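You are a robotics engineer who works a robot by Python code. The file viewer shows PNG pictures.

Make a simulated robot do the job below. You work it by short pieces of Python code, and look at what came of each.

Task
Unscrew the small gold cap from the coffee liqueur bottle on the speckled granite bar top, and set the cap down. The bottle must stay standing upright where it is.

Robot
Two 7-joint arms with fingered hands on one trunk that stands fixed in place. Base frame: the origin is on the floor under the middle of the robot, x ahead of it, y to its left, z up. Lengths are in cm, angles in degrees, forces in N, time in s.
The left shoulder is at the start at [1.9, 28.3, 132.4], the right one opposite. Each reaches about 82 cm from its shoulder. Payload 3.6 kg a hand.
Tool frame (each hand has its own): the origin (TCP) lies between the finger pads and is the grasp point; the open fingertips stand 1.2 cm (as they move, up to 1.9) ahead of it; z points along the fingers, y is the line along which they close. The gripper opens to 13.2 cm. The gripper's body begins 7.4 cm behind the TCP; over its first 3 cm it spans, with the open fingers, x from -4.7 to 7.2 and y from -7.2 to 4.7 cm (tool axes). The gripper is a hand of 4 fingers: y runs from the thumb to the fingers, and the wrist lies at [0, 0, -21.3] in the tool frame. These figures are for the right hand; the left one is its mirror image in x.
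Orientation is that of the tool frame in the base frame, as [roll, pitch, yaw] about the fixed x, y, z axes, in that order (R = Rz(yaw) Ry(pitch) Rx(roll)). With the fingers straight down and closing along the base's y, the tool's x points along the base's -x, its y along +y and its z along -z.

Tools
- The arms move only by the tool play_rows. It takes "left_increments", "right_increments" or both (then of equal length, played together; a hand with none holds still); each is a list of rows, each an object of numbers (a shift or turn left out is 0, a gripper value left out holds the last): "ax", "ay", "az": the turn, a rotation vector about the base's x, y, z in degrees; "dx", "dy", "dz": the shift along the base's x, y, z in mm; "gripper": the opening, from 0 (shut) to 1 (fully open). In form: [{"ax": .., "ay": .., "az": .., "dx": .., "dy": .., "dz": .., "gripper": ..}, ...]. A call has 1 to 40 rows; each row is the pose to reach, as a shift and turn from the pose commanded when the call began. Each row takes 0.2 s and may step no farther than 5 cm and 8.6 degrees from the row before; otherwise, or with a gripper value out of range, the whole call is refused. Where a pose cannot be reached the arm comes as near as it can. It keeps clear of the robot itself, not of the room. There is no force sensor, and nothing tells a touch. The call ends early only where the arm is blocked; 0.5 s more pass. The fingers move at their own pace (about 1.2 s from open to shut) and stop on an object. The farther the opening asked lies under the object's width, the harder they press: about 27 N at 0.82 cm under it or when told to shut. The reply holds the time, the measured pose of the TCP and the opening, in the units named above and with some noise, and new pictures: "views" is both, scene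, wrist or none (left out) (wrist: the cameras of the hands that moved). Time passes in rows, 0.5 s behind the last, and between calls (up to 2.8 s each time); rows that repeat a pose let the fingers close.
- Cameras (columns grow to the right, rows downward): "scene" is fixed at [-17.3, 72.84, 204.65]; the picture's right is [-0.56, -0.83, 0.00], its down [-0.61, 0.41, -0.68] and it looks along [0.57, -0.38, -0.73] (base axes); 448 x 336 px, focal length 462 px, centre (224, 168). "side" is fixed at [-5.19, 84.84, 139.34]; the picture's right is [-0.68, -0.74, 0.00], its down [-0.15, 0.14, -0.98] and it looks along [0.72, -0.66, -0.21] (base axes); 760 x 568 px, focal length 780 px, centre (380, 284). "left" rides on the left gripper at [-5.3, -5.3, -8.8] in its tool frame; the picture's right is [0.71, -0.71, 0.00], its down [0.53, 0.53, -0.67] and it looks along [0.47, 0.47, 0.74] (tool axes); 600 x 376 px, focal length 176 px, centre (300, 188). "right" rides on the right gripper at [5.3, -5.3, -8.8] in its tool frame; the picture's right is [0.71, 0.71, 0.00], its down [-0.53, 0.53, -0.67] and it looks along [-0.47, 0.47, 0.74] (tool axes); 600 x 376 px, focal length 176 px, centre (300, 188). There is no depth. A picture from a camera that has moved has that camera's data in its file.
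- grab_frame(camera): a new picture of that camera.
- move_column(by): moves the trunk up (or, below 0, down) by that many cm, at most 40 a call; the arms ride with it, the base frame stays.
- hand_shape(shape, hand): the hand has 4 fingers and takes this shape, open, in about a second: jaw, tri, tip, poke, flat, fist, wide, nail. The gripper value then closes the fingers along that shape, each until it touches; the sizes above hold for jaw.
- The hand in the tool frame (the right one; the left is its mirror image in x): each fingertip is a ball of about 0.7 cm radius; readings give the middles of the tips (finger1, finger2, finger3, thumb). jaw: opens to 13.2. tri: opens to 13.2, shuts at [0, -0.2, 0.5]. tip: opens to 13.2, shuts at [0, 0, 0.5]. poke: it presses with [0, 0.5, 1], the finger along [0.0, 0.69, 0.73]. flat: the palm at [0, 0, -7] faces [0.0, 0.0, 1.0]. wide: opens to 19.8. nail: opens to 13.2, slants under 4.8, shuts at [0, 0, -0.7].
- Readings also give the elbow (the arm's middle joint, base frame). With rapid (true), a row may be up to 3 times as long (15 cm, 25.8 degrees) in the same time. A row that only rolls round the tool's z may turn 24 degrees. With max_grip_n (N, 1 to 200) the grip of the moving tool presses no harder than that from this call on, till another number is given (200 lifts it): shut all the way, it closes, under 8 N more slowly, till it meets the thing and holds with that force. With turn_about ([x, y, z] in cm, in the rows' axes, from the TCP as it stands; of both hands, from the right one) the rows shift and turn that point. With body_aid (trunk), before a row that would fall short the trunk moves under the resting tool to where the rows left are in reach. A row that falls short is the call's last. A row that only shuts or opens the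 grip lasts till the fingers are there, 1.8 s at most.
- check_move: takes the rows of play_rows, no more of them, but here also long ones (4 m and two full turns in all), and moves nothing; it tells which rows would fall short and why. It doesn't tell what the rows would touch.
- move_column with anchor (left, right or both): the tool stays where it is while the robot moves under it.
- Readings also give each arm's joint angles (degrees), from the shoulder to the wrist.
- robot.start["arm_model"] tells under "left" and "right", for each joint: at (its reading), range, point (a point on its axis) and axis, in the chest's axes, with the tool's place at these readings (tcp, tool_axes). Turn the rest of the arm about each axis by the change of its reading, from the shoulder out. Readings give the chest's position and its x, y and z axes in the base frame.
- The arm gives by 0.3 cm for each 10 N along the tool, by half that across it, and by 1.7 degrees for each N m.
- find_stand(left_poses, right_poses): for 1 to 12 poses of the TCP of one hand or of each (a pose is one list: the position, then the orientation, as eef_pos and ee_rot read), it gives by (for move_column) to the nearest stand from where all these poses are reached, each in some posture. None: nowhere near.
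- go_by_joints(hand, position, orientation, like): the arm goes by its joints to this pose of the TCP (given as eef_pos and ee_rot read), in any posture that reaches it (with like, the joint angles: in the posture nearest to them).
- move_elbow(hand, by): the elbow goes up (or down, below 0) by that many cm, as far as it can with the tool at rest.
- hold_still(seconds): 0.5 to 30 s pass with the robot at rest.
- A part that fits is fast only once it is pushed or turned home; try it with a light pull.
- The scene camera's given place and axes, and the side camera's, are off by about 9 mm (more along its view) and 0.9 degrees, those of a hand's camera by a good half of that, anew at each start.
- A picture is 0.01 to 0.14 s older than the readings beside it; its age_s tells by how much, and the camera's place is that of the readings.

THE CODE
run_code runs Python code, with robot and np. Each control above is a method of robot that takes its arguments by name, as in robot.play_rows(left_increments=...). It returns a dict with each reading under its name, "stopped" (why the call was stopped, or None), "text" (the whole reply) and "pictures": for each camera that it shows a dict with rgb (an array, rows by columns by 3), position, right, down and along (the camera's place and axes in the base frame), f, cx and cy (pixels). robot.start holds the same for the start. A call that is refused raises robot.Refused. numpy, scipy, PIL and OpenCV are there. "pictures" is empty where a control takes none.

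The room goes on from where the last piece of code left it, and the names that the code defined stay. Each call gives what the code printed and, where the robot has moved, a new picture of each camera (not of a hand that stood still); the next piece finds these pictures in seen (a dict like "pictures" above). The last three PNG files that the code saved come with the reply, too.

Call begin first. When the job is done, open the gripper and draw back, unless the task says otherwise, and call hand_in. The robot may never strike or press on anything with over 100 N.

Request:
begin()

```text
The code runs in /workdir/runs/start0.
clock: 0.0
left_eef_pos: [27.76, 31.38, 132.7]
left_ee_rot: [179.9, -0.1, -179.9]
left_gripper_width: 13.17
left_shape: jaw
left_fingertips: [[-7.31, 0.04, 0.53], [-0.03, 7.28, 0.52], [7.41, 0.0, 0.49], [-0.01, -7.26, 0.52]]
left_joint angles: [-3.7, 134.0, 31.4, 123.0, -40.5, 83.7, -46.7]
left_elbow: [5.32, 49.91, 154.77]
right_eef_pos: [35.34, 2.22, 132.13]
right_ee_rot: [-179.9, 0.0, 180.0]
right_gripper_width: 13.2
right_shape: jaw
right_fingertips: [[7.2, 0.04, 0.53], [-0.02, 7.19, 0.54], [-7.14, -0.02, 0.51], [0.05, -7.26, 0.55]]
right_joint angles: [126.0, 30.2, -85.6, 89.0, -51.9, 84.8, 171.3]
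right_elbow: [28.95, -25.83, 154.38]
trunk travel left (down, up): [-60.0, 7.6]
chest position: [0.24, 0.04, 132.22]
chest axes: [[1.0, -0.0001, -0.0021], [0.0001, 1.0, 0.0], [0.0021, 0.0, 1.0]]
at 0 s; pictures: scene, right, left, side
```

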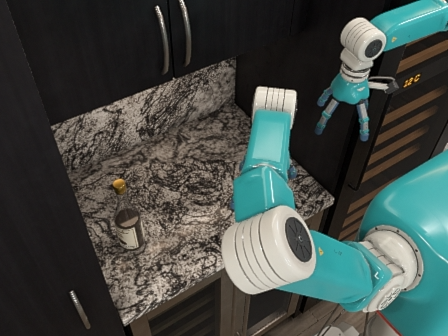

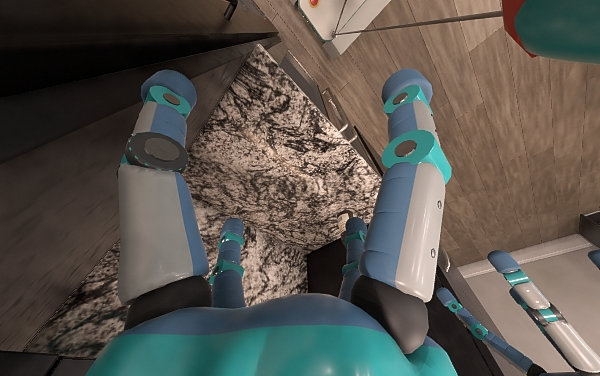

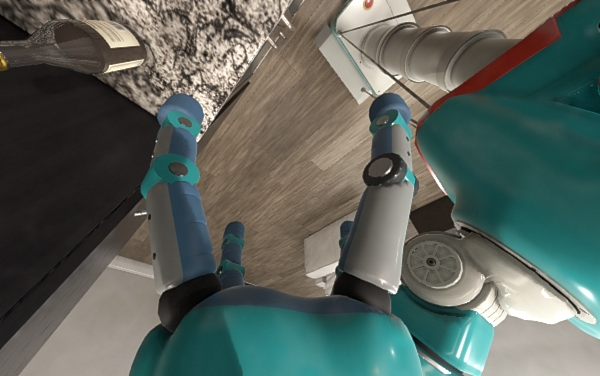

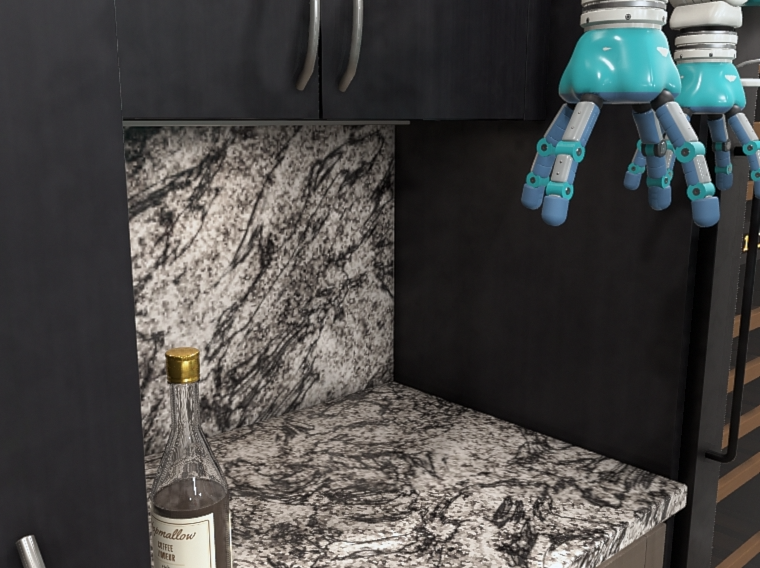

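```python
import json
from PIL import Image
s=robot.start
for k,v in s.items():
    if k not in('pictures','text'): print(k, v)
for c,p in s['pictures'].items():
    print(c,{k:(np.round(v,4).tolist() if k!='rgb' else v.shape) for k,v in p.items()})
def save(p,name,box=None,scale=2):
    im=Image.fromarray(p['rgb'])
    if box: im=im.crop(box)
    im=im.resize((int(im.width*scale),int(im.height*scale)),Image.LANCZOS)
    im.save(name)
save(s['pictures']['scene'],'a.png',None,3)
save(s['pictures']['side'],'b.png',(100,320,320,568),4)
save(s['pictures']['left'],'c.png',(0,0,300,188),4)
```

```text
stopped None
clock 0.0
left_eef_pos [27.76, 31.38, 132.7]
left_ee_rot [179.9, -0.1, -179.9]
left_gripper_width 13.17
left_shape jaw
left_fingertips [[-7.31, 0.04, 0.53], [-0.03, 7.28, 0.52], [7.41, 0.0, 0.49], [-0.01, -7.26, 0.52]]
left_joint angles [-3.7, 134.0, 31.4, 123.0, -40.5, 83.7, -46.7]
left_elbow [5.32, 49.91, 154.77]
right_eef_pos [35.34, 2.22, 132.13]
right_ee_rot [-179.9, 0.0, 180.0]
right_gripper_width 13.2
right_shape jaw
right_fingertips [[7.2, 0.04, 0.53], [-0.02, 7.19, 0.54], [-7.14, -0.02, 0.51], [0.05, -7.26, 0.55]]
right_joint angles [126.0, 30.2, -85.6, 89.0, -51.9, 84.8, 171.3]
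right_elbow [28.95, -25.83, 154.38]
trunk travel left (down, up) [-60.0, 7.6]
chest position [0.24, 0.04, 132.22]
chest axes [[1.0, -0.0001, -0.0021], [0.0001, 1.0, 0.0], [0.0021, 0.0, 1.0]]
arm_model {'left': {'at': [-3.67, 133.97, 31.38, 122.96, -40.51, 83.73, -46.66], 'range': [[-66.0, 170.0], [-23.0, 147.0], [-147.0, 147.0], [2.0, 144.0], [-164.0, 164.0], [-115.0, 115.0], [-172.0, 172.0]], 'point': [[1.92, 21.45, 0.15], [1.79, 28.25, 0.16], [2.05, 34.99, 6.65], [5.24, 49.71, 22.73], [13.38, 44.64, 23.95], [27.57, 31.3, 21.86], [27.58, 31.3, 16.36]], 'axis': [[0.0002, -0.9553, -0.2956], [0.998, 0.0189, -0.0605], [-0.0284, -0.72, -0.6934], [0.4714, 0.6021, -0.6444], [-0.7241, 0.6813, 0.1069], [0.6854, 0.7282, 0.0019], [-0.0029, 0.0002, 1.0]], 'slides': [False, False, False, False, False, False, False], 'tcp': [27.63, 31.3, 0.57], 'tool_axes': [[-1.0, -0.0012, -0.0029], [-0.0012, 1.0, -0.0002], [0.0029, -0.0002, -1.0]]}, 'right': {'at': [126.04, 30.24, -85.58, 88.96, -51.87, 84.84, 171.29], 'range': [[-66.0, 170.0], [-23.0, 147.0], [-147.0, 147.0], [2.0, 144.0], [-164.0, 164.0], [-115.0, 115.0], [-172.0, 172.0]], 'point': [[1.92, -21.46, 0.15], [3.54, -27.32, 3.2], [10.91, -27.76, 8.95], [28.5, -25.9, 22.09], [32.19, -17.01, 23.06], [35.15, 2.26, 21.3], [35.16, 2.27, 15.8]], 'axis': [[-0.0002, -0.9554, 0.2955], [0.5888, -0.2389, -0.7722], [0.7874, -0.0465, 0.6147], [-0.6011, 0.1635, 0.7823], [0.1512, 0.9844, -0.0896], [-0.9884, 0.1516, -0.0019], [0.002, 0.0, -1.0]], 'slides': [False, False, False, False, False, False, False], 'tcp': [35.19, 2.27, 0.01], 'tool_axes': [[-1.0, 0.0001, -0.002], [0.0001, 1.0, 0.0], [0.002, 0.0, -1.0]]}}
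scene {'position': [-17.3, 72.84, 204.65], 'right': [-0.5557, -0.8314, 0.0], 'down': [-0.6076, 0.4062, -0.6825], 'along': [0.5674, -0.3793, -0.7309], 'f': 461.6, 'cx': 224.0, 'cy': 168.0, 'age_s': 0.107, 'rgb': (336, 448, 3)}
right {'position': [30.07, -3.14, 140.81], 'right': [-0.7058, 0.7084, -0.002], 'down': [0.5268, 0.5267, 0.6672], 'along': [0.4737, 0.4698, -0.7449], 'f': 175.8, 'cx': 300.0, 'cy': 188.0, 'age_s': 0.053, 'rgb': (376, 600, 3)}
left {'position': [33.22, 25.95, 141.42], 'right': [-0.706, -0.7082, 0.0012], 'down': [-0.5264, 0.5258, 0.6682], 'along': [-0.4739, 0.471, -0.744], 'f': 175.8, 'cx': 300.0, 'cy': 188.0, 'age_s': 0.043, 'rgb': (376, 600, 3)}
side {'position': [-5.19, 84.84, 139.34], 'right': [-0.6772, -0.7358, 0.0], 'down': [-0.151, 0.139, -0.9787], 'along': [0.7201, -0.6628, -0.2052], 'f': 780.3, 'cx': 380.0, 'cy': 284.0, 'age_s': 0.095, 'rgb': (568, 760, 3)}
at 0 s; pictures: a.png, b.png, c.png
```

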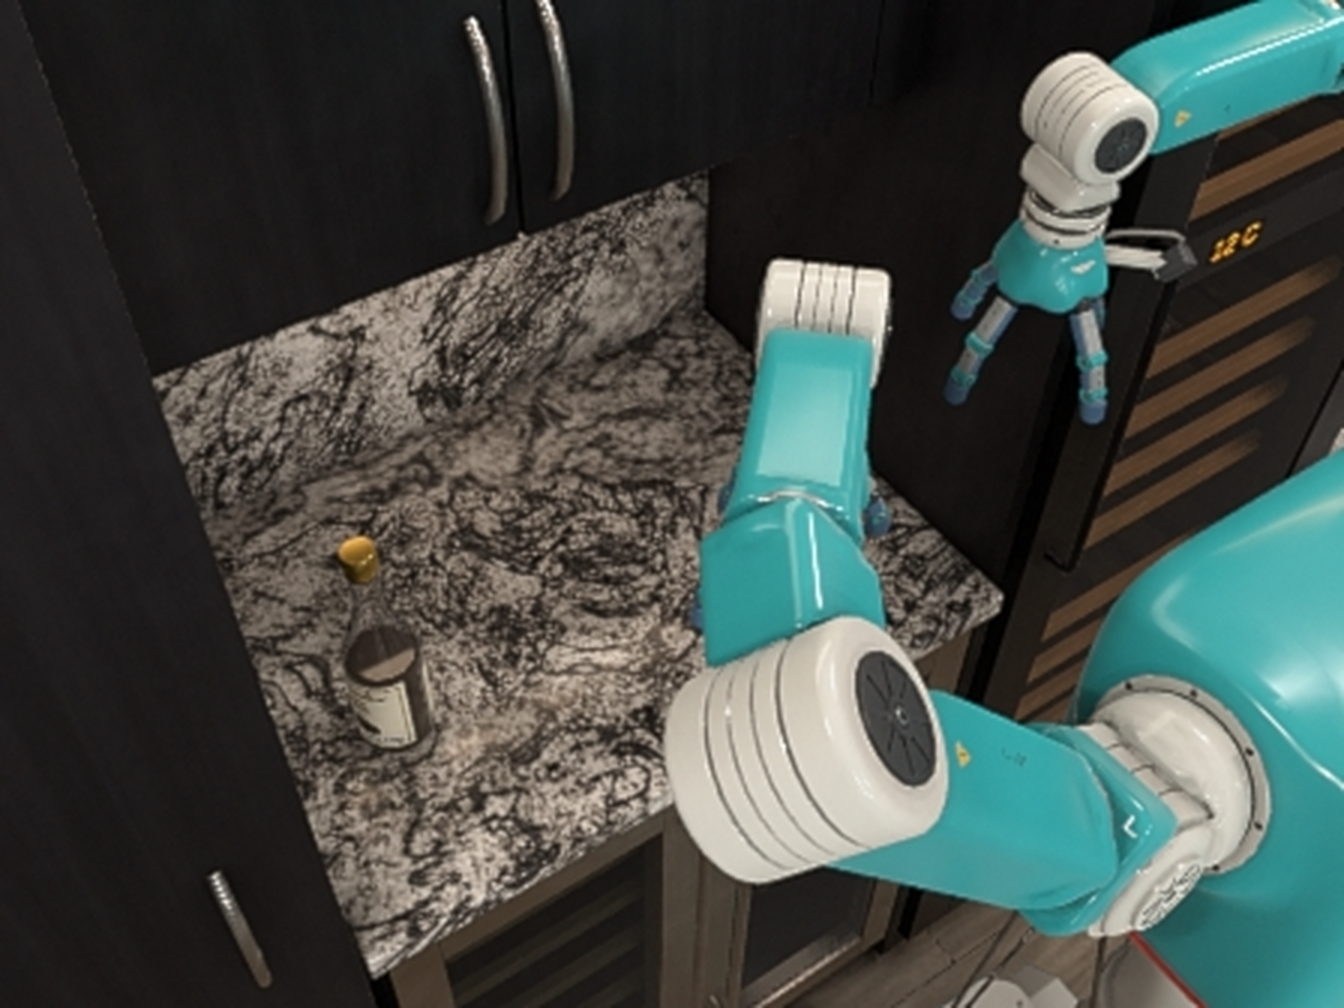

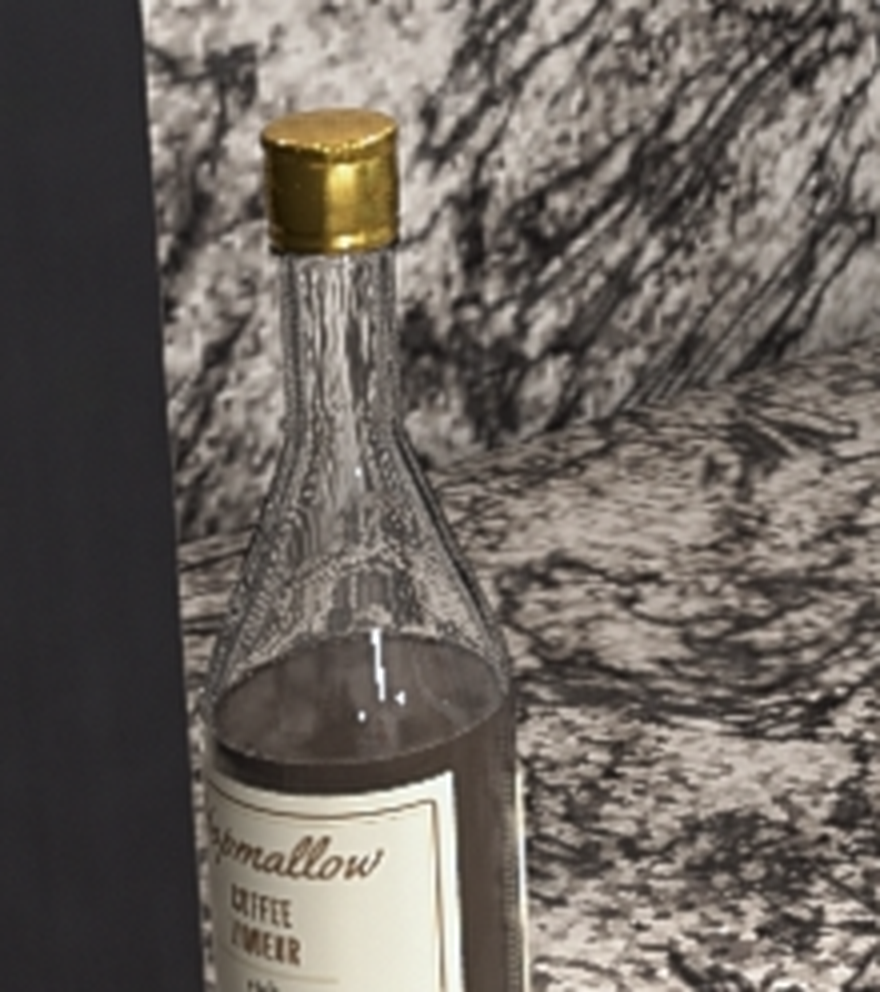

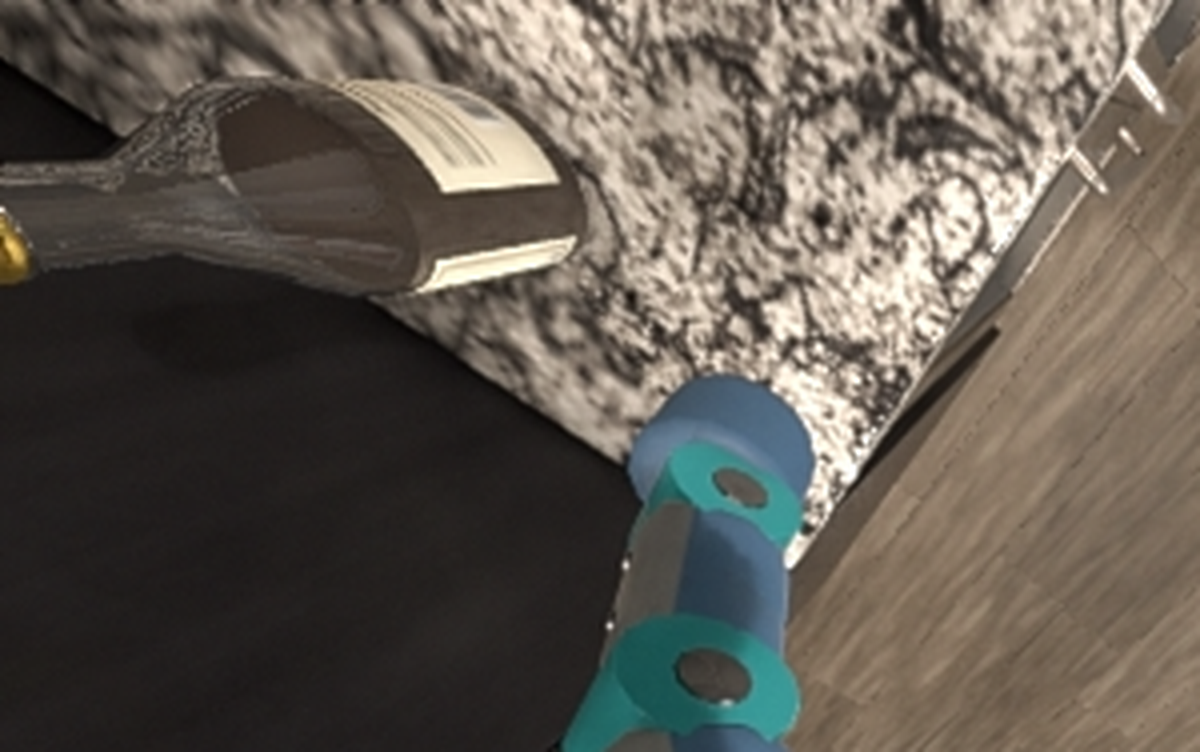

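```python
def ray(p,u,v):
    d=np.array(p['along'])+np.array(p['right'])*(u-p['cx'])/p['f']+np.array(p['down'])*(v-p['cy'])/p['f']
    return np.array(p['position'],float), d/np.linalg.norm(d)
def tri(obs):
    A=np.zeros((3,3));b=np.zeros(3);rs=[]
    for p,u,v in obs:
        o,d=ray(p,u,v);M=np.eye(3)-np.outer(d,d);A+=M;b+=M@o;rs.append((o,M))
    x=np.linalg.solve(A,b)
    return np.round(x,2),[round(float(np.linalg.norm(M@(x-o))),2) for o,M in rs]
def hit(p,u,v,ax,val):
    o,d=ray(p,u,v);return np.round(o+d*(val-o[ax])/d[ax],2)
def proj(p,X):
    d=np.array(X,float)-np.array(p['position'])
    z=d@np.array(p['along'])
    return np.round([p['cx']+p['f']*(d@np.array(p['right']))/z,p['cy']+p['f']*(d@np.array(p['down']))/z],1)
P0=s['pictures'];sc,sd,L,Rr=P0['scene'],P0['side'],P0['left'],P0['right']
print('cap top',tri([(sc,119,183),(sd,182.3,352.5)]))
print('FR',tri([(sc,334,199.3),(sd,686,487)]), tri([(sc,334,199.3),(sd,686,487),(Rr,259,43)]))
print('BR',tri([(sc,235.7,103.3),(sd,394,381)]))
print('upper gap',tri([(sc,173.7,77.7),(sd,321,119)]))
print('handle1 bottom',tri([(sc,164.5,73),(sd,301,87)]))
print('handle2 bottom',tri([(sc,187,64.5),(sd,343,88)]))
for z in (88,90,92,94):
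    print(z,'FL',hit(sc,124,325,2,z),'bottle base',hit(sc,133,243,2,z),'L edge',hit(L,95,75,2,z),hit(L,155,116,2,z),hit(L,0,14,2,z),'front',hit(L,290,0,2,z),hit(L,200,140,2,z))
```

```text
cap top (array([ 59.14,  51.87, 118.44]), [0.95, 0.95])
FR (array([37.25, -5.5 , 94.12]), [1.38, 1.38]) (array([37.98, -7.41, 92.72]), [1.78, 1.2, 0.65])
BR (array([93.35, -7.77, 93.36]), [1.19, 1.19])
upper gap (array([ 62.79,  32.25, 139.78]), [1.05, 1.05])
handle1 bottom (array([ 61.88,  35.19, 142.92]), [0.76, 0.76])
handle2 bottom (array([ 61.94,  29.36, 142.95]), [0.67, 0.67])
88 FL [40.98 65.45 88.  ] bottle base [62.83 52.14 88.  ] L edge [64.49 69.55 88.  ] [50.21 69.99 88.  ] [80.74 69.95 88.  ] front [37.95 24.08 88.  ] [37.34 68.03 88.  ]
90 FL [39.98 65.57 90.  ] bottle base [61.45 52.49 90.  ] L edge [63.32 67.91 90.  ] [49.57 68.34 90.  ] [78.96 68.3  90.  ] front [37.77 24.15 90.  ] [37.18 66.45 90.  ]
92 FL [38.98 65.7  92.  ] bottle base [60.08 52.85 92.  ] L edge [62.15 66.28 92.  ] [48.94 66.69 92.  ] [77.18 66.65 92.  ] front [37.6  24.22 92.  ] [37.03 64.88 92.  ]
94 FL [37.98 65.83 94.  ] bottle base [58.71 53.2  94.  ] L edge [60.98 64.65 94.  ] [48.3  65.04 94.  ] [75.4 65.  94. ] front [37.42 24.29 94.  ] [36.87 63.3  94.  ]
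at 0 s; pictures: none, as the robot has not moved
```

```python
from scipy.spatial.transform import Rotation as Rot
def rpy(M): return Rot.from_matrix(M).as_euler('xyz',degrees=True).tolist()
def mat(r): return Rot.from_euler('xyz',r,degrees=True).as_matrix()
def frame(z,y):
    z=np.array(z,float);z/=np.linalg.norm(z);y=np.array(y,float);y-=z*(y@z);y/=np.linalg.norm(y)
    return np.column_stack([np.cross(y,z),y,z])
def horiz(az,pitch=0,roll=0):
    a=np.radians(az);p=np.radians(pitch)
    z=[np.cos(a)*np.cos(p),np.sin(a)*np.cos(p),-np.sin(p)]
    M=frame(z,[-np.sin(a),np.cos(a),0])
    return M@Rot.from_euler('z',roll,degrees=True).as_matrix()
for pos in ([59.5,52,102],[59.5,52,117],[55,45,102],[50,40,105],[50,30,105]):
    for az in (50,65):
        r=robot.find_stand(right_poses=[pos+rpy(horiz(az,10))])
        print(pos,az,r['text'] if isinstance(r,dict) else r)
print(r)
```

```text
[59.5, 52, 102] 50 by: None
[59.5, 52, 102] 65 by: None
[59.5, 52, 117] 50 by: None
[59.5, 52, 117] 65 by: None
[55, 45, 102] 50 by: None
[55, 45, 102] 65 by: None
[50, 40, 105] 50 by: None
[50, 40, 105] 65 by: None
[50, 30, 105] 50 by: -30.0
[50, 30, 105] 65 by: -30.0
{'stopped': None, 'text': 'by: -30.0', 'by': -30.0, 'pictures': {}}
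at 0 s; pictures: scene, side
```

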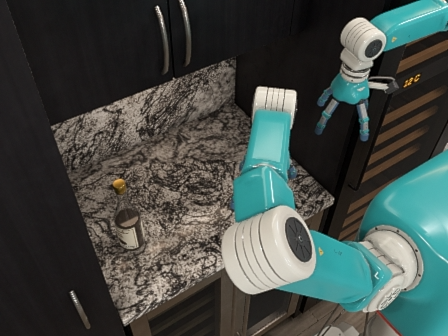

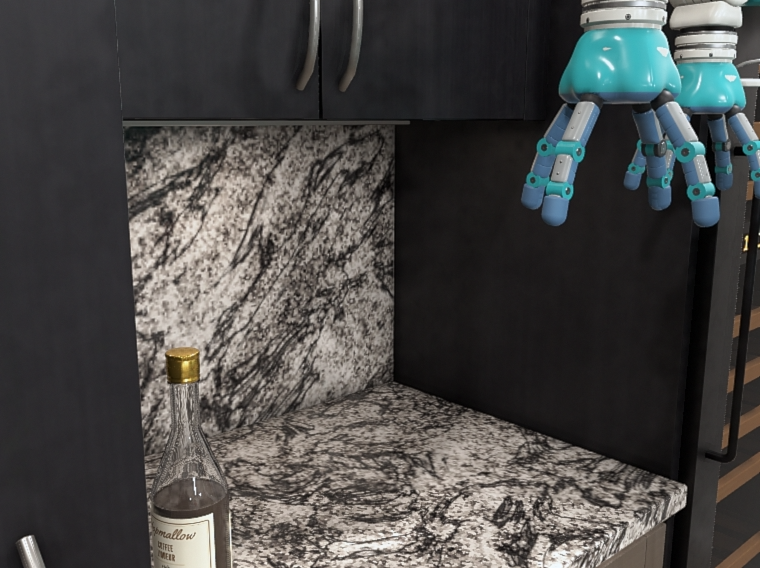

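```python
def maxreach(hand,z,az,pitch,org):
    lo,hi=55,110;by=None
    a=np.radians(az)
    for i in range(6):
        m=(lo+hi)/2
        pos=[org[0]+m*np.cos(a),org[1]+m*np.sin(a),z]
        r=robot.find_stand(**{hand+'_poses':[pos+rpy(horiz(az,pitch))]})
        if r['by'] is None: hi=m
        else: lo=m;by=r['by']
    return round(lo,1),by
for z in (75,97,105,117,130):
    print(z,maxreach('right',z,54.5,0,(1.9,-28.3)),maxreach('right',z,0,0,(1.9,-28.3)))
```

```text
code4:13: UserWarning: Gimbal lock detected. Setting third angle to zero since it is not possible to uniquely determine all angles.
  print(z,maxreach('right',z,54.5,0,(1.9,-28.3)),maxreach('right',z,0,0,(1.9,-28.3)))
75 (72.2, -50.0) (91.1, -60.0)
97 (79.1, -60.0) (85.9, -50.0)
105 (75.6, -60.0) (83.4, -40.0)
117 (73.9, -40.0) (80.8, -20.0)
130 (73.9, 0.0) (79.9, 0.0)
at 0 s; pictures: scene, side
```

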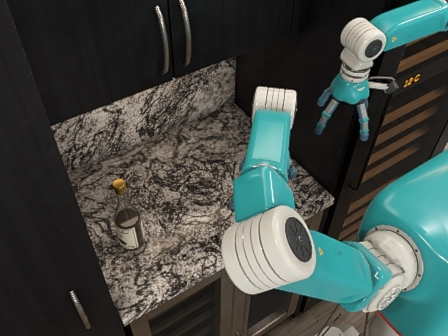

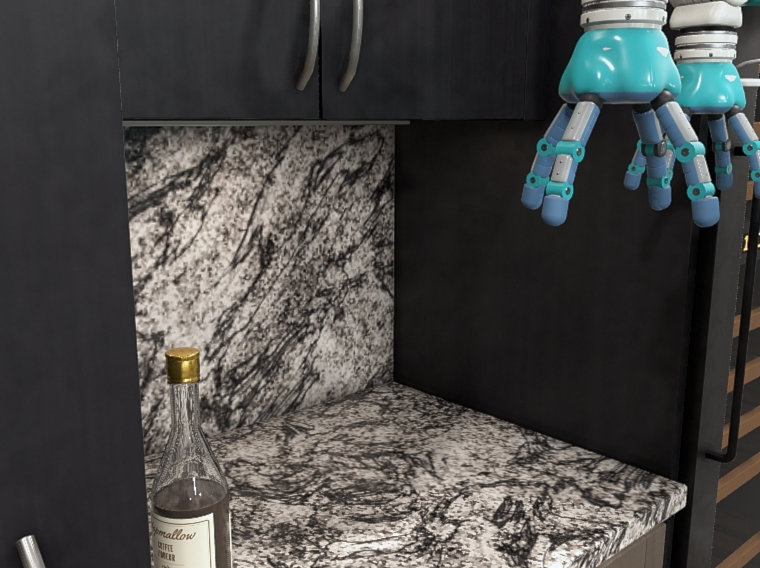

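```python
import warnings; warnings.filterwarnings('ignore')
cmd={h:[np.array(s[h+'_eef_pos'],float),mat(s[h+'_ee_rot'])] for h in('left','right')}
last=s
def show(r,h='left'):
    print('t',r['clock'],'stopped',r['stopped'])
    for k in('eef_pos','ee_rot','gripper_width','fingertips','joint angles','elbow'): print('  ',k,r[h+'_'+k])
    print('   chest',r['chest position'],'cmd',np.round(cmd[h][0],2),np.round(rpy(cmd[h][1]),1))
def rows_for(h,poses,grip=None):
    p0,R0=cmd[h];rows=[]
    for i,(p,R) in enumerate(poses):
        d=(np.array(p)-p0)*10;a=Rot.from_matrix(R@R0.T).as_rotvec(degrees=True)
        row=dict(dx=float(d[0]),dy=float(d[1]),dz=float(d[2]),ax=float(a[0]),ay=float(a[1]),az=float(a[2]))
        if grip is not None: row['gripper']=float(grip[i] if hasattr(grip,'__len__') else grip)
        rows.append(row)
    return rows
def interp(a,b,step=3.0,astep=6.0):
    rv=Rot.from_matrix(b[1]@a[1].T).as_rotvec()
    n=int(max(1,np.ceil(np.linalg.norm(np.array(b[0])-a[0])/step),np.ceil(np.degrees(np.linalg.norm(rv))/astep)))
    return [(a[0]+(np.array(b[0])-a[0])*t,Rot.from_rotvec(rv*t).as_matrix()@a[1]) for t in np.arange(1,n+1)/n]
def play(h,poses,grip=None,**kw):
    global last
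    r=robot.play_rows(**{h+'_increments':rows_for(h,poses,grip)},**kw);last=r
    if r['stopped']:
        print('STOPPED',r['text']); cmd[h]=[np.array(r[h+'_eef_pos'],float),mat(r[h+'_ee_rot'])]
    else: cmd[h]=[np.array(poses[-1][0],float),poses[-1][1].copy()]
    return r
def goto(h,p,R=None,step=3.0,astep=6.0,grip=None,**kw):
    R=cmd[h][1] if R is None else R
    return play(h,interp(cmd[h],(np.array(p,float),R),step,astep),grip,**kw)
def setgrip(h,g,n=2,**kw): return play(h,[tuple(cmd[h])]*n,g,**kw)
def check(h,poses):
    return robot.check_move(**{h+'_increments':rows_for(h,poses)})['text']
r=setgrip('left',3.1/13.2);print(r['text'])
p=robot.grab_frame(camera='side')['pictures']['side'];save(p,'a.png',(500,0,760,260),4)
```

```text
clock: 3.3
left_eef_pos: [27.75, 31.19, 132.78]
left_ee_rot: [179.9, -0.1, -179.9]
left_gripper_width: 3.15
left_shape: jaw
left_fingertips: [[-2.11, 0.01, 0.53], [-0.05, 2.2, 0.55], [2.17, -0.06, 0.47], [0.02, -2.21, 0.58]]
left_joint angles: [-3.5, 134.0, 31.5, 122.8, -40.3, 84.0, -46.6]
left_elbow: [5.32, 49.91, 154.77]
right_eef_pos: [35.37, 2.21, 132.08]
right_ee_rot: [-179.9, -0.1, 180.0]
right_gripper_width: 13.2
right_shape: jaw
right_fingertips: [[7.2, 0.04, 0.53], [-0.02, 7.19, 0.54], [-7.14, -0.02, 0.51], [0.05, -7.26, 0.55]]
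right_joint angles: [126.0, 30.2, -85.6, 89.0, -51.9, 84.8, 171.2]
right_elbow: [28.95, -25.83, 154.38]
left joints allow a turn about the tool's z of: [130.0, -230.0]
trunk travel left (down, up): [-60.0, 7.6]
chest position: [0.24, 0.03, 132.22]
chest axes: [[1.0, 0.0, -0.002], [0.0, 1.0, 0.0], [0.002, 0.0, 1.0]]
at 3 s; pictures: scene, left, side, a.png
```

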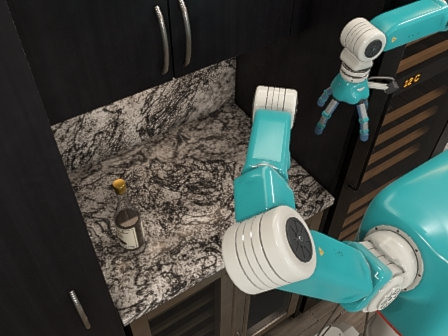

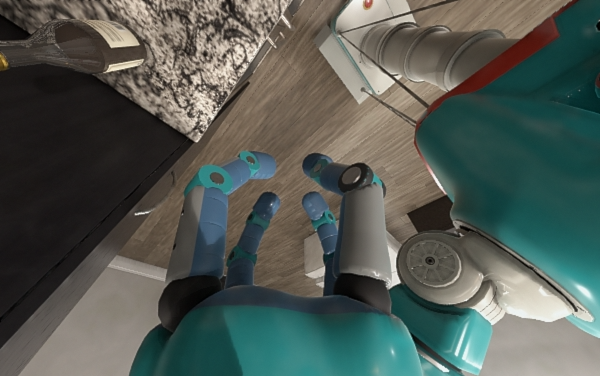

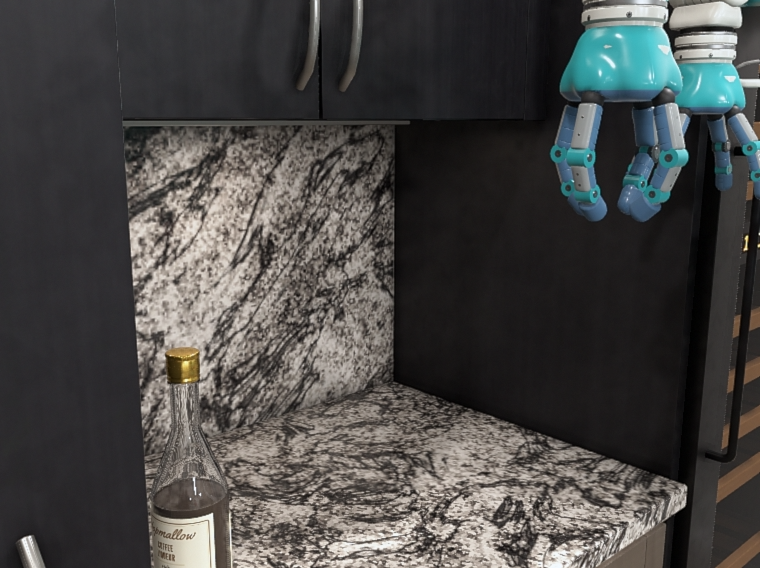

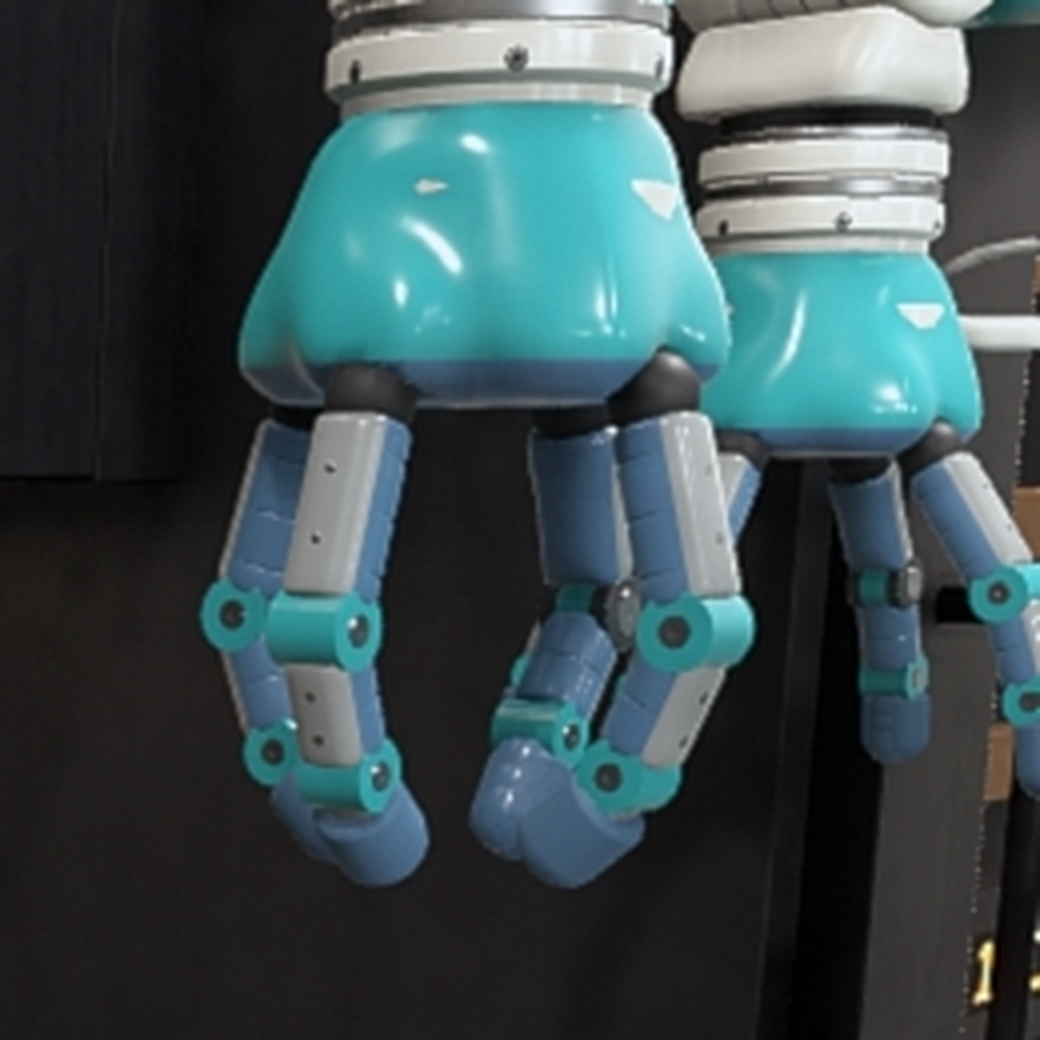

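```python
Rz=lambda a:Rot.from_euler('z',a,degrees=True).as_matrix()
Ry=lambda a:Rot.from_euler('y',a,degrees=True).as_matrix()
Rdown=np.diag([-1.,1,-1])
def G(az,tilt,roll=-45):
    # roll -45: camera on the right side of the tilt direction; +45: on the far side
    return Rz(az)@Ry(-tilt)@Rz(roll)@Rdown
print(G(22,20)[:,2], G(22,20)@np.array([-5.3,-5.3,-8.8]))
obs1=(np.array([48,46,126.]),G(22,25))
for tilt in (15,20,25):
    ps=[obs1,(np.array([57,51,123.]),G(22,tilt))]+[(np.array([59.5,52,117.]),G(a,tilt)) for a in (22,0,-15,-30,0,22,45,60,75)]
    print(tilt,check('left',ps))
r=goto('left',*obs1,grip=0.6);show(r)
```

```text
[ 0.31711555  0.128123   -0.93969262] [ 0.01718386 -8.07703311  8.26929506]
15 left hand would fall short: row 2, 3, 4, 5, 6, 7, 8, 9, 10, 11 (row 2: joint 1, 2 at its end (1 is at the shoulder); short by 1.8 cm and 2.0 degrees; another posture of the arm reaches the last pose; with body_aid the robot looks for a place from which the rows are in reach)
left fingertips at the last pose, as now bent (base frame): [[61.4, 53.1, 117.0], [58.4, 53.9, 117.0], [57.6, 51.0, 116.2], [60.6, 50.2, 116.2]]
20 left hand would fall short: row 2, 3, 4, 5, 6, 7, 8, 9, 10, 11 (row 2: joint 1, 2 at its end (1 is at the shoulder); short by 0.5 cm and 0.0 degrees; another posture of the arm reaches the last pose; with body_aid the robot looks for a place from which the rows are in reach)
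left fingertips at the last pose, as now bent (base frame): [[61.4, 53.1, 117.1], [58.4, 53.9, 117.1], [57.6, 51.1, 116.0], [60.7, 50.3, 116.0]]
25 left hand would fall short: row 3, 4, 5, 6, 7, 8, 9, 10, 11 (row 3: joint 1, 2 at its end (1 is at the shoulder); short by 4.9 cm and 0.0 degrees; another posture of the arm reaches the last pose; with body_aid the robot looks for a place from which the rows are in reach)
left fingertips at the last pose, as now bent (base frame): [[61.4, 53.1, 117.3], [58.4, 53.9, 117.2], [57.7, 51.2, 115.9], [60.7, 50.4, 115.9]]
t 5.7 stopped None
   eef_pos [47.89, 45.94, 125.92]
   ee_rot [162.0, 17.5, 154.0]
   gripper_width 7.86
   fingertips [[-4.64, 0.0, 0.48], [0.01, 4.65, 0.51], [4.63, 0.05, 0.49], [0.07, -4.67, 0.43]]
   joint angles [-32.7, 137.6, 27.6, 100.0, -69.3, 53.3, -85.3]
   elbow [12.67, 49.34, 152.92]
   chest [0.21, 0.01, 132.22] cmd [ 48.  46. 126.] [161.8  17.4 154.2]
at 6 s; pictures: scene, left, side
```

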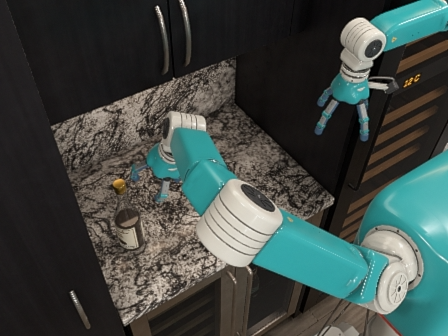

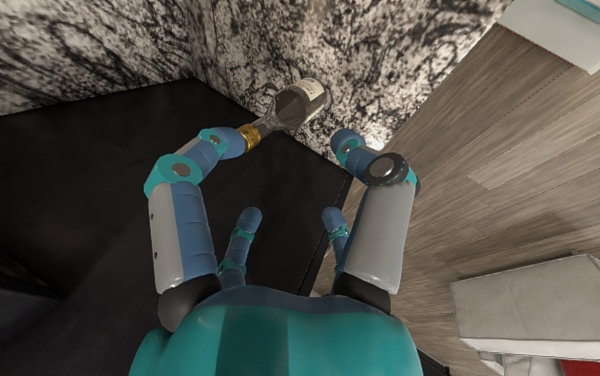

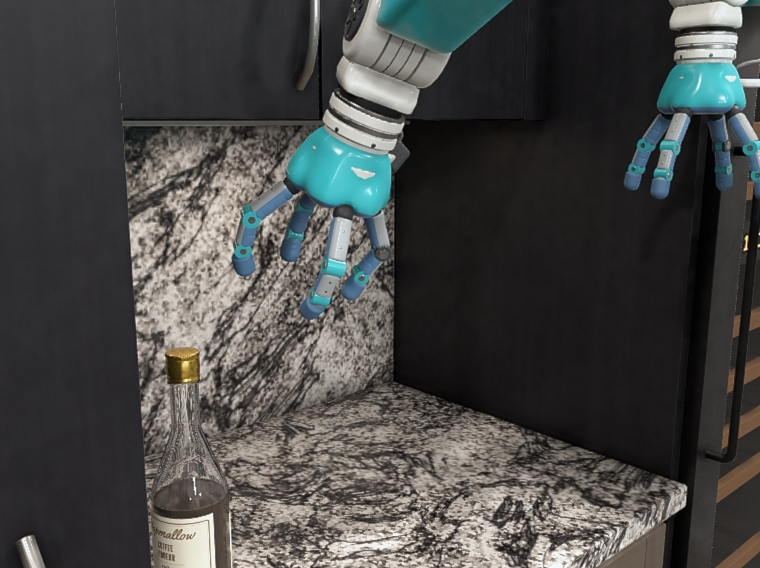

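```python
V1=dict(seen); r_v1=r
AM=s['arm_model']
def fk(h,q,chest=None):
    m=AM[h];T=np.eye(4);pts=[]
    for i in range(7):
        a=np.array(m['axis'][i]);a=a/np.linalg.norm(a);p=np.array(m['point'][i])
        pts.append((T@np.r_[p,1])[:3])
        Rm=Rot.from_rotvec(a*np.radians(q[i]-m['at'][i])).as_matrix();Ti=np.eye(4);Ti[:3,:3]=Rm;Ti[:3,3]=p-Rm@p
        T=T@Ti
    tcp=(T@np.r_[m['tcp'],1])[:3];Rt=T[:3,:3]@np.array(m['tool_axes']).T
    c=np.array(last['chest position']) if chest is None else np.array(chest);C=np.array(last['chest axes']).T
    return c+C@tcp,C@Rt,np.array([c+C@p for p in pts])
print(fk('left',r['left_joint angles'])[0],rpy(fk('left',r['left_joint angles'])[1]),fk('left',r['left_joint angles'])[2][3])
from scipy.optimize import least_squares
def ik(h,p,R,q0,chest=None,w=0.002):
    rg=np.array(AM[h]['range']);q0=np.clip(q0,rg[:,0]+2.1,rg[:,1]-2.1)
    def f(q):
        P,M,_=fk(h,q,chest);return np.r_[P-p,Rot.from_matrix(M@R.T).as_rotvec()*20,w*(q-q0)]
    o=least_squares(f,q0,bounds=(rg[:,0]+2,rg[:,1]-2));return o.x,np.linalg.norm(o.fun[:6])
rng=np.random.default_rng(0)
for tilt in (20,25):
  for az in (-15,22,65):
    for q0 in ([100,30,0,40,0,60,0],[110,30,60,40,-60,70,0],[120,40,85,50,50,70,-100],[90,20,-60,40,60,70,0]):
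        q,e=ik('left',np.array([59.5,52,117.]),G(az,tilt),np.array(q0,float))
        print(tilt,az,np.round(q),round(e,2),np.round(fk('left',q)[2][3]))
save(V1['left'],'a.png',(200,50,400,190),6)
```

```text
[ 47.99465593  45.956276   126.07432981] [161.82436208513093, 17.646396454366695, 154.00491086244685] [ 12.39641646  49.41492695 152.71945106]
20 -15 [  69.   71.  -60.   59.  -86.   75. -148.] 0.0 [ 24.  52. 135.]
20 -15 [  56.   59.  -21.   58. -113.   91. -151.] 0.0 [ 25.  51. 128.]
20 -15 [  84.   42.   46.    4.  162.   88. -170.] 4.63 [ 32.  42. 138.]
20 -15 [ 80.  74. -83.  59. 108. -67.  30.] 0.0 [ 24.  52. 138.]
20 22 [  74.   72.  -68.   67.  -96.   74. -100.] 0.0 [ 24.  52. 136.]
20 22 [  57.   60.  -28.   66. -121.   91. -106.] 0.0 [ 25.  51. 129.]
20 22 [  86.    9.   90.   67.  114.   86. -170.] 0.01 [ 35.  27. 131.]
20 22 [ 90.  73. -97.  67.  98. -63.  79.] 0.0 [ 24.  51. 141.]
20 65 [ 83.  64. -80.  58. -99.  83. -57.] 0.0 [ 28.  48. 138.]
20 65 [ 110.   21.  145.   57.   41.   54. -107.] 0.0 [ 34.  28. 144.]
20 65 [ 101.   12.  121.   58.   69.   65. -116.] 0.0 [ 35.  26. 139.]
20 65 [ 62.  25.  26.  57. 162. 108. -97.] 0.0 [ 32.  37. 124.]
25 -15 [  65.   74.  -56.   65.  -86.   69. -146.] 0.0 [ 22.  54. 134.]
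25 -15 [  51.   61.  -18.   64. -112.   87. -149.] 0.0 [ 23.  52. 127.]
25 -15 [  84.   43.   48.    4.  162.   86. -170.] 5.69 [ 31.  43. 138.]
25 -15 [ 79.  77. -83.  65. 109. -60.  31.] 0.0 [ 22.  53. 139.]
25 22 [  71.   74.  -66.   74. -101.   70.  -96.] 0.0 [ 23.  53. 136.]
25 22 [  53.   62.  -28.   73. -122.   87. -103.] 0.0 [ 24.  52. 128.]
25 22 [  79.    6.   80.   74.  126.   89. -170.] 0.0 [ 35.  26. 128.]
25 22 [ 90.  76. -99.  74.  93. -58.  85.] 0.0 [ 23.  52. 141.]
25 65 [  82.   65.  -81.   64. -104.   82.  -52.] 0.0 [ 27.  49. 138.]
25 65 [ 112.   18.  145.   63.   40.   48. -107.] 0.0 [ 34.  27. 144.]
25 65 [ 102.    8.  121.   63.   70.   60. -117.] 0.0 [ 35.  24. 139.]
25 65 [ 59.  24.  22.  63. 162. 108. -95.] 0.0 [ 32.  37. 122.]
at 6 s; pictures: a.png
```

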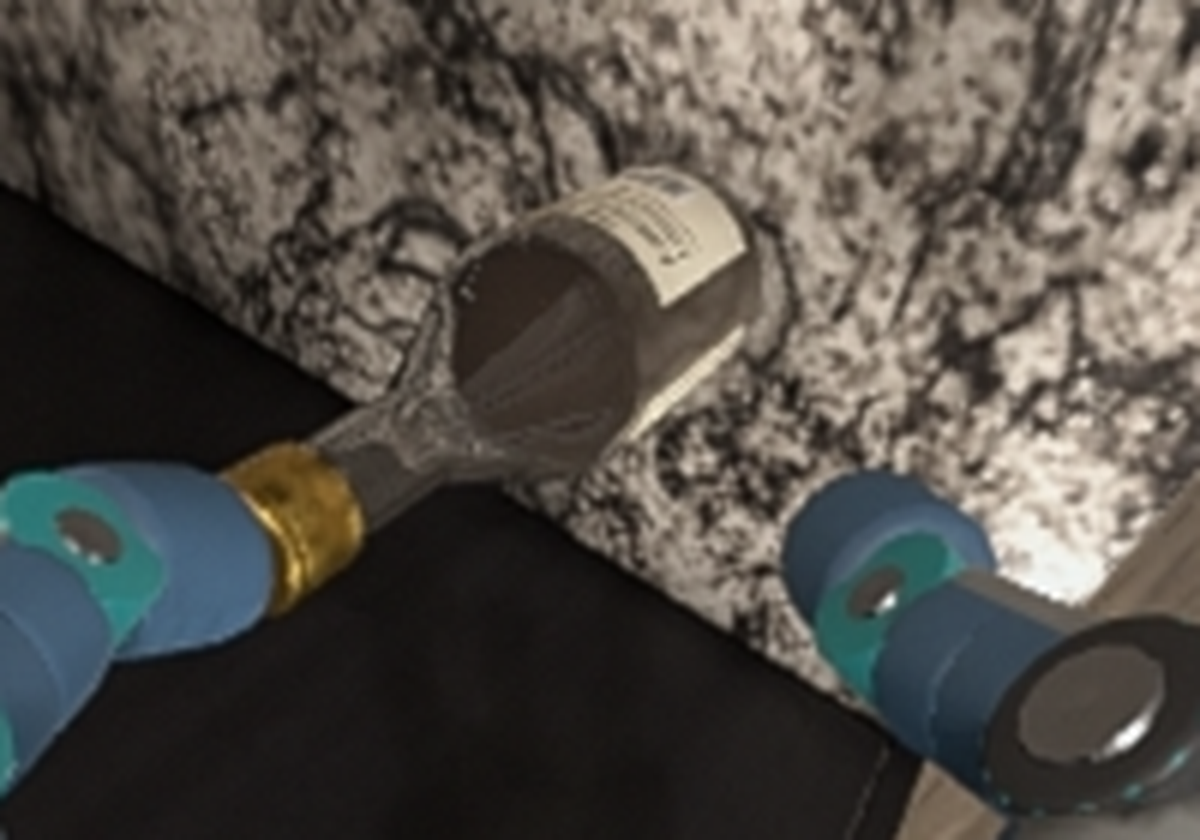

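```python
r=robot.move_elbow(hand='left',by=-15);last=r;show(r)
for tilt in (15,20,25):
    ps=[(np.array([57,51,123.]),G(22,tilt))]+[(np.array([59.5,52,117.]),G(a,tilt)) for a in (22,0,-15,-30,0,22,45,60,75)]
    print(tilt,check('left',ps))
```

```text
t 7.0 stopped None
   eef_pos [47.99, 45.92, 125.95]
   ee_rot [162.0, 17.5, 154.0]
   gripper_width 7.86
   fingertips [[-4.64, 0.0, 0.48], [0.01, 4.65, 0.51], [4.63, 0.05, 0.49], [0.07, -4.67, 0.43]]
   joint angles [-60.2, 128.0, 65.2, 98.8, -84.2, 67.7, -81.2]
   elbow [12.61, 53.39, 147.17]
   chest [0.19, 0.14, 132.38] cmd [ 48.  46. 126.] [161.8  17.4 154.2]
15 left hand would fall short: row 1, 2, 3, 4, 5, 6, 7, 8, 9, 10 (row 1: joint 1, 2 at its end (1 is at the shoulder); short by 1.8 cm and 2.0 degrees; another posture of the arm reaches the last pose; with body_aid the robot looks for a place from which the rows are in reach)
left fingertips at the last pose, as now bent (base frame): [[63.5, 54.2, 117.4], [57.2, 55.9, 117.4], [55.6, 49.9, 115.7], [61.8, 48.2, 115.7]]
20 left hand would fall short: row 1, 2, 3, 4, 5, 6, 7, 8, 9, 10 (row 1: joint 1, 2 at its end (1 is at the shoulder); short by 0.5 cm and 0.0 degrees; another posture of the arm reaches the last pose; with body_aid the robot looks for a place from which the rows are in reach)
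left fingertips at the last pose, as now bent (base frame): [[63.5, 54.2, 117.7], [57.2, 55.9, 117.7], [55.6, 50.0, 115.5], [61.9, 48.3, 115.5]]
25 left hand would fall short: row 2, 3, 4, 5, 6, 7, 8, 9, 10 (row 2: joint 1, 2 at its end (1 is at the shoulder); short by 4.9 cm and 0.0 degrees; another posture of the arm reaches the last pose; with body_aid the robot looks for a place from which the rows are in reach)
left fingertips at the last pose, as now bent (base frame): [[63.4, 54.1, 118.0], [57.2, 55.8, 118.0], [55.6, 50.1, 115.2], [61.9, 48.4, 115.2]]
at 7 s; pictures: scene, side
```

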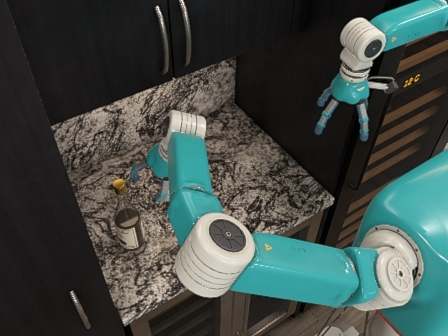

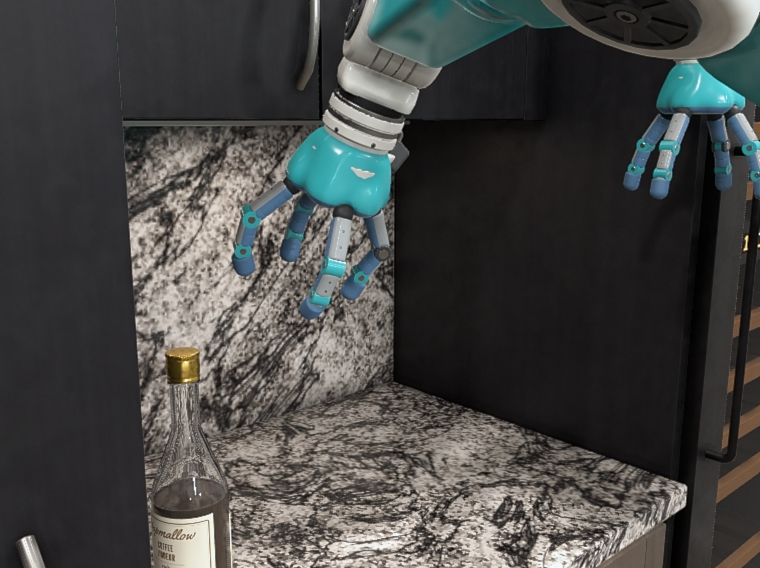

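```python
qc=np.array(r['left_joint angles'])
for P in ([36,36,130],[32,34,130],[40,38,130]):
    R_=G(22,25)
    qa,e=ik('left',np.array(P,float),R_,np.array([-30,128,35,110,-70,60,-80.]))
    qb,e2=ik('left',np.array(P,float),R_,np.array([80,100,-70,110,-85,60,-90.]))
    print(P,np.round(qa),round(e,2),np.round(qb),round(e2,2))
    for t in np.linspace(0,1,7):
        p_,M,pts=fk('left',qa+(qb-qa)*t);print('   ',np.round(p_),np.round(M[:,2],2),'wrist',np.round(pts[5]),'elbow',np.round(pts[3]))
```

```text
[36, 36, 130] [-16. 126.  39. 129. -75.  75. -59.] 0.0 [ 94.  98. -65. 136. -83.  91. -54.] 0.0
    [ 36.  36. 130.] [ 0.39  0.16 -0.91] wrist [ 28.  33. 149.] elbow [  7.  53. 151.]
    [ 35.  39. 131.] [ 0.41  0.18 -0.89] wrist [ 27.  36. 150.] elbow [  5.  54. 150.]
    [ 35.  41. 131.] [ 0.42  0.17 -0.89] wrist [ 26.  38. 150.] elbow [  4.  56. 148.]
    [ 35.  41. 130.] [ 0.41  0.13 -0.9 ] wrist [ 26.  38. 149.] elbow [  4.  57. 145.]
    [ 35.  40. 130.] [ 0.4   0.11 -0.91] wrist [ 27.  38. 149.] elbow [  6.  57. 144.]
    [ 36.  38. 129.] [ 0.39  0.11 -0.91] wrist [ 27.  36. 149.] elbow [  9.  57. 144.]
    [ 36.  36. 130.] [ 0.39  0.16 -0.91] wrist [ 28.  33. 149.] elbow [ 11.  56. 145.]
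[32, 34, 130] [-12. 123.  43. 137. -73.  79. -52.] 0.0 [ 72.  94. -32. 142. -79. 102. -45.] 0.02
    [ 32.  34. 130.] [ 0.39  0.16 -0.91] wrist [ 24.  31. 149.] elbow [  6.  54. 151.]
    [ 31.  36. 131.] [ 0.4   0.17 -0.9 ] wrist [ 23.  33. 150.] elbow [  4.  55. 149.]
    [ 31.  38. 131.] [ 0.41  0.16 -0.9 ] wrist [ 23.  34. 150.] elbow [  4.  56. 146.]
    [ 31.  38. 130.] [ 0.4   0.14 -0.91] wrist [ 23.  35. 149.] elbow [  5.  57. 144.]
    [ 31.  37. 130.] [ 0.39  0.12 -0.91] wrist [ 23.  34. 149.] elbow [  7.  58. 143.]
    [ 32.  36. 130.] [ 0.39  0.13 -0.91] wrist [ 23.  33. 149.] elbow [ 10.  58. 142.]
    [ 32.  34. 130.] [ 0.39  0.16 -0.91] wrist [ 24.  31. 149.] elbow [ 13.  57. 142.]
[40, 38, 130] [-20. 130.  37. 120. -75.  69. -66.] 0.0 [ 93.  96. -67. 127. -87.  90. -60.] 0.0
    [ 40.  38. 130.] [ 0.39  0.16 -0.91] wrist [ 32.  35. 149.] elbow [  8.  52. 153.]
    [ 39.  43. 132.] [ 0.42  0.19 -0.89] wrist [ 30.  39. 150.] elbow [  5.  54. 151.]
    [ 38.  45. 131.] [ 0.42  0.18 -0.89] wrist [ 29.  41. 150.] elbow [  4.  55. 148.]
    [ 38.  45. 130.] [ 0.42  0.14 -0.9 ] wrist [ 29.  42. 150.] elbow [  4.  57. 146.]
    [ 38.  44. 130.] [ 0.41  0.1  -0.91] wrist [ 30.  41. 149.] elbow [  6.  58. 144.]
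    [ 39.  41. 129.] [ 0.39  0.1  -0.91] wrist [ 31.  39. 149.] elbow [ 10.  57. 143.]
    [ 40.  38. 130.] [ 0.39  0.16 -0.91] wrist [ 32.  35. 149.] elbow [ 13.  56. 145.]
at 7 s; pictures: none, as the robot has not moved
```

```python
r=goto('left',[36,36,130]);show(r)
r=robot.go_by_joints(hand='left',position=[36,36,130],orientation=rpy(G(22,25)),like=[85,98,-58,135,-85,93,-55]);last=r;show(r)
for tilt in (15,20,25):
    ps=[(np.array([57,51,123.]),G(22,tilt))]+[(np.array([59.5,52,117.]),G(a,tilt)) for a in (22,0,-15,-30,0,22,45,60,75)]
    print(tilt,check('left',ps))
```

```text
t 8.7 stopped None
   eef_pos [36.06, 35.77, 129.83]
   ee_rot [161.9, 17.6, 154.0]
   gripper_width 7.86
   fingertips [[-4.64, 0.0, 0.48], [0.01, 4.65, 0.51], [4.63, 0.05, 0.49], [0.07, -4.67, 0.43]]
   joint angles [-37.9, 121.9, 63.8, 127.8, -79.3, 81.6, -57.8]
   elbow [8.25, 54.06, 148.58]
   chest [0.11, 0.09, 132.3] cmd [ 36.  36. 130.] [161.8  17.4 154.2]
t 13.2 stopped None
   eef_pos [36.05, 36.02, 129.97]
   ee_rot [161.8, 17.4, 154.0]
   gripper_width 7.86
   fingertips [[-4.64, 0.0, 0.48], [0.01, 4.65, 0.51], [4.63, 0.05, 0.49], [0.07, -4.67, 0.43]]
   joint angles [83.2, 96.9, -51.3, 134.9, -83.2, 94.5, -54.0]
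   elbow [11.88, 56.29, 143.95]
   chest [0.08, -0.02, 132.4] cmd [ 36.  36. 130.] [161.8  17.4 154.2]
15 every row is in reach
left fingertips at the last pose, as now bent (base frame): [[63.5, 54.3, 117.4], [57.2, 56.0, 117.4], [55.6, 49.9, 115.7], [61.9, 48.2, 115.7]]
20 every row is in reach
left fingertips at the last pose, as now bent (base frame): [[63.5, 54.3, 117.6], [57.2, 56.0, 117.6], [55.6, 50.1, 115.4], [61.9, 48.4, 115.4]]
25 every row is in reach
left fingertips at the last pose, as now bent (base frame): [[63.5, 54.2, 117.9], [57.2, 55.9, 117.9], [55.7, 50.2, 115.2], [61.9, 48.5, 115.2]]
at 13 s; pictures: scene, left, side
```

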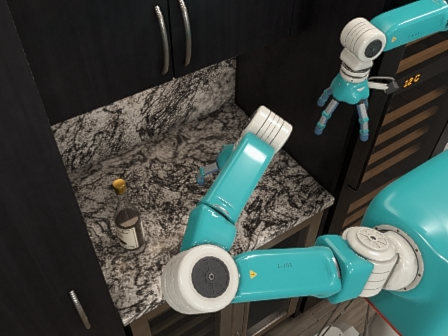

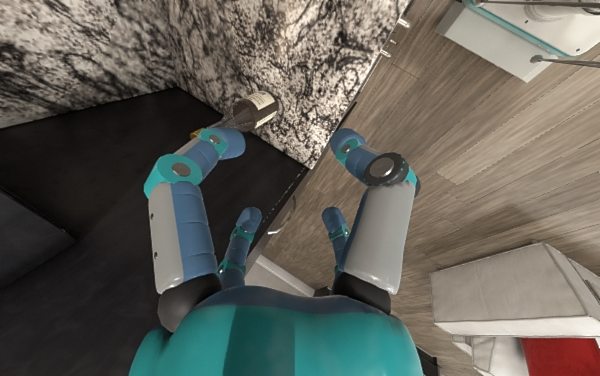

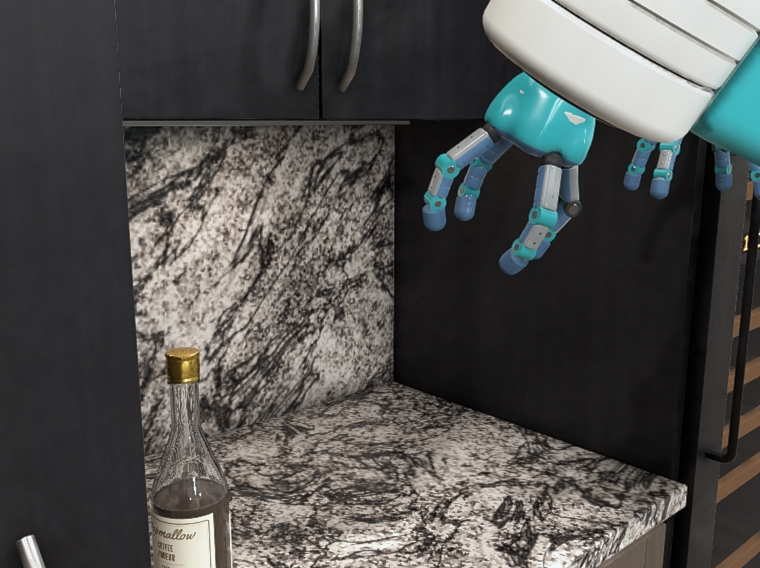

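```python
V2=dict(seen)
r=goto('left',[53,49.5,123],G(22,25));show(r)
V3={c:robot.grab_frame(camera=c)['pictures'][c] for c in('left','side','scene')}
save(V3['left'],'a.png',(200,70,400,210),6)
```

```text
t 15.2 stopped None
   eef_pos [53.05, 49.58, 123.08]
   ee_rot [162.1, 17.2, 154.1]
   gripper_width 7.86
   fingertips [[-4.64, 0.0, 0.48], [0.01, 4.65, 0.51], [4.63, 0.05, 0.49], [0.07, -4.67, 0.43]]
   joint angles [71.8, 86.0, -61.0, 93.4, -98.1, 78.2, -87.3]
   elbow [17.56, 55.6, 139.61]
   chest [0.16, 0.03, 132.57] cmd [ 53.   49.5 123. ] [161.8  17.4 154.2]
at 15 s; pictures: scene, left, side, a.png
```

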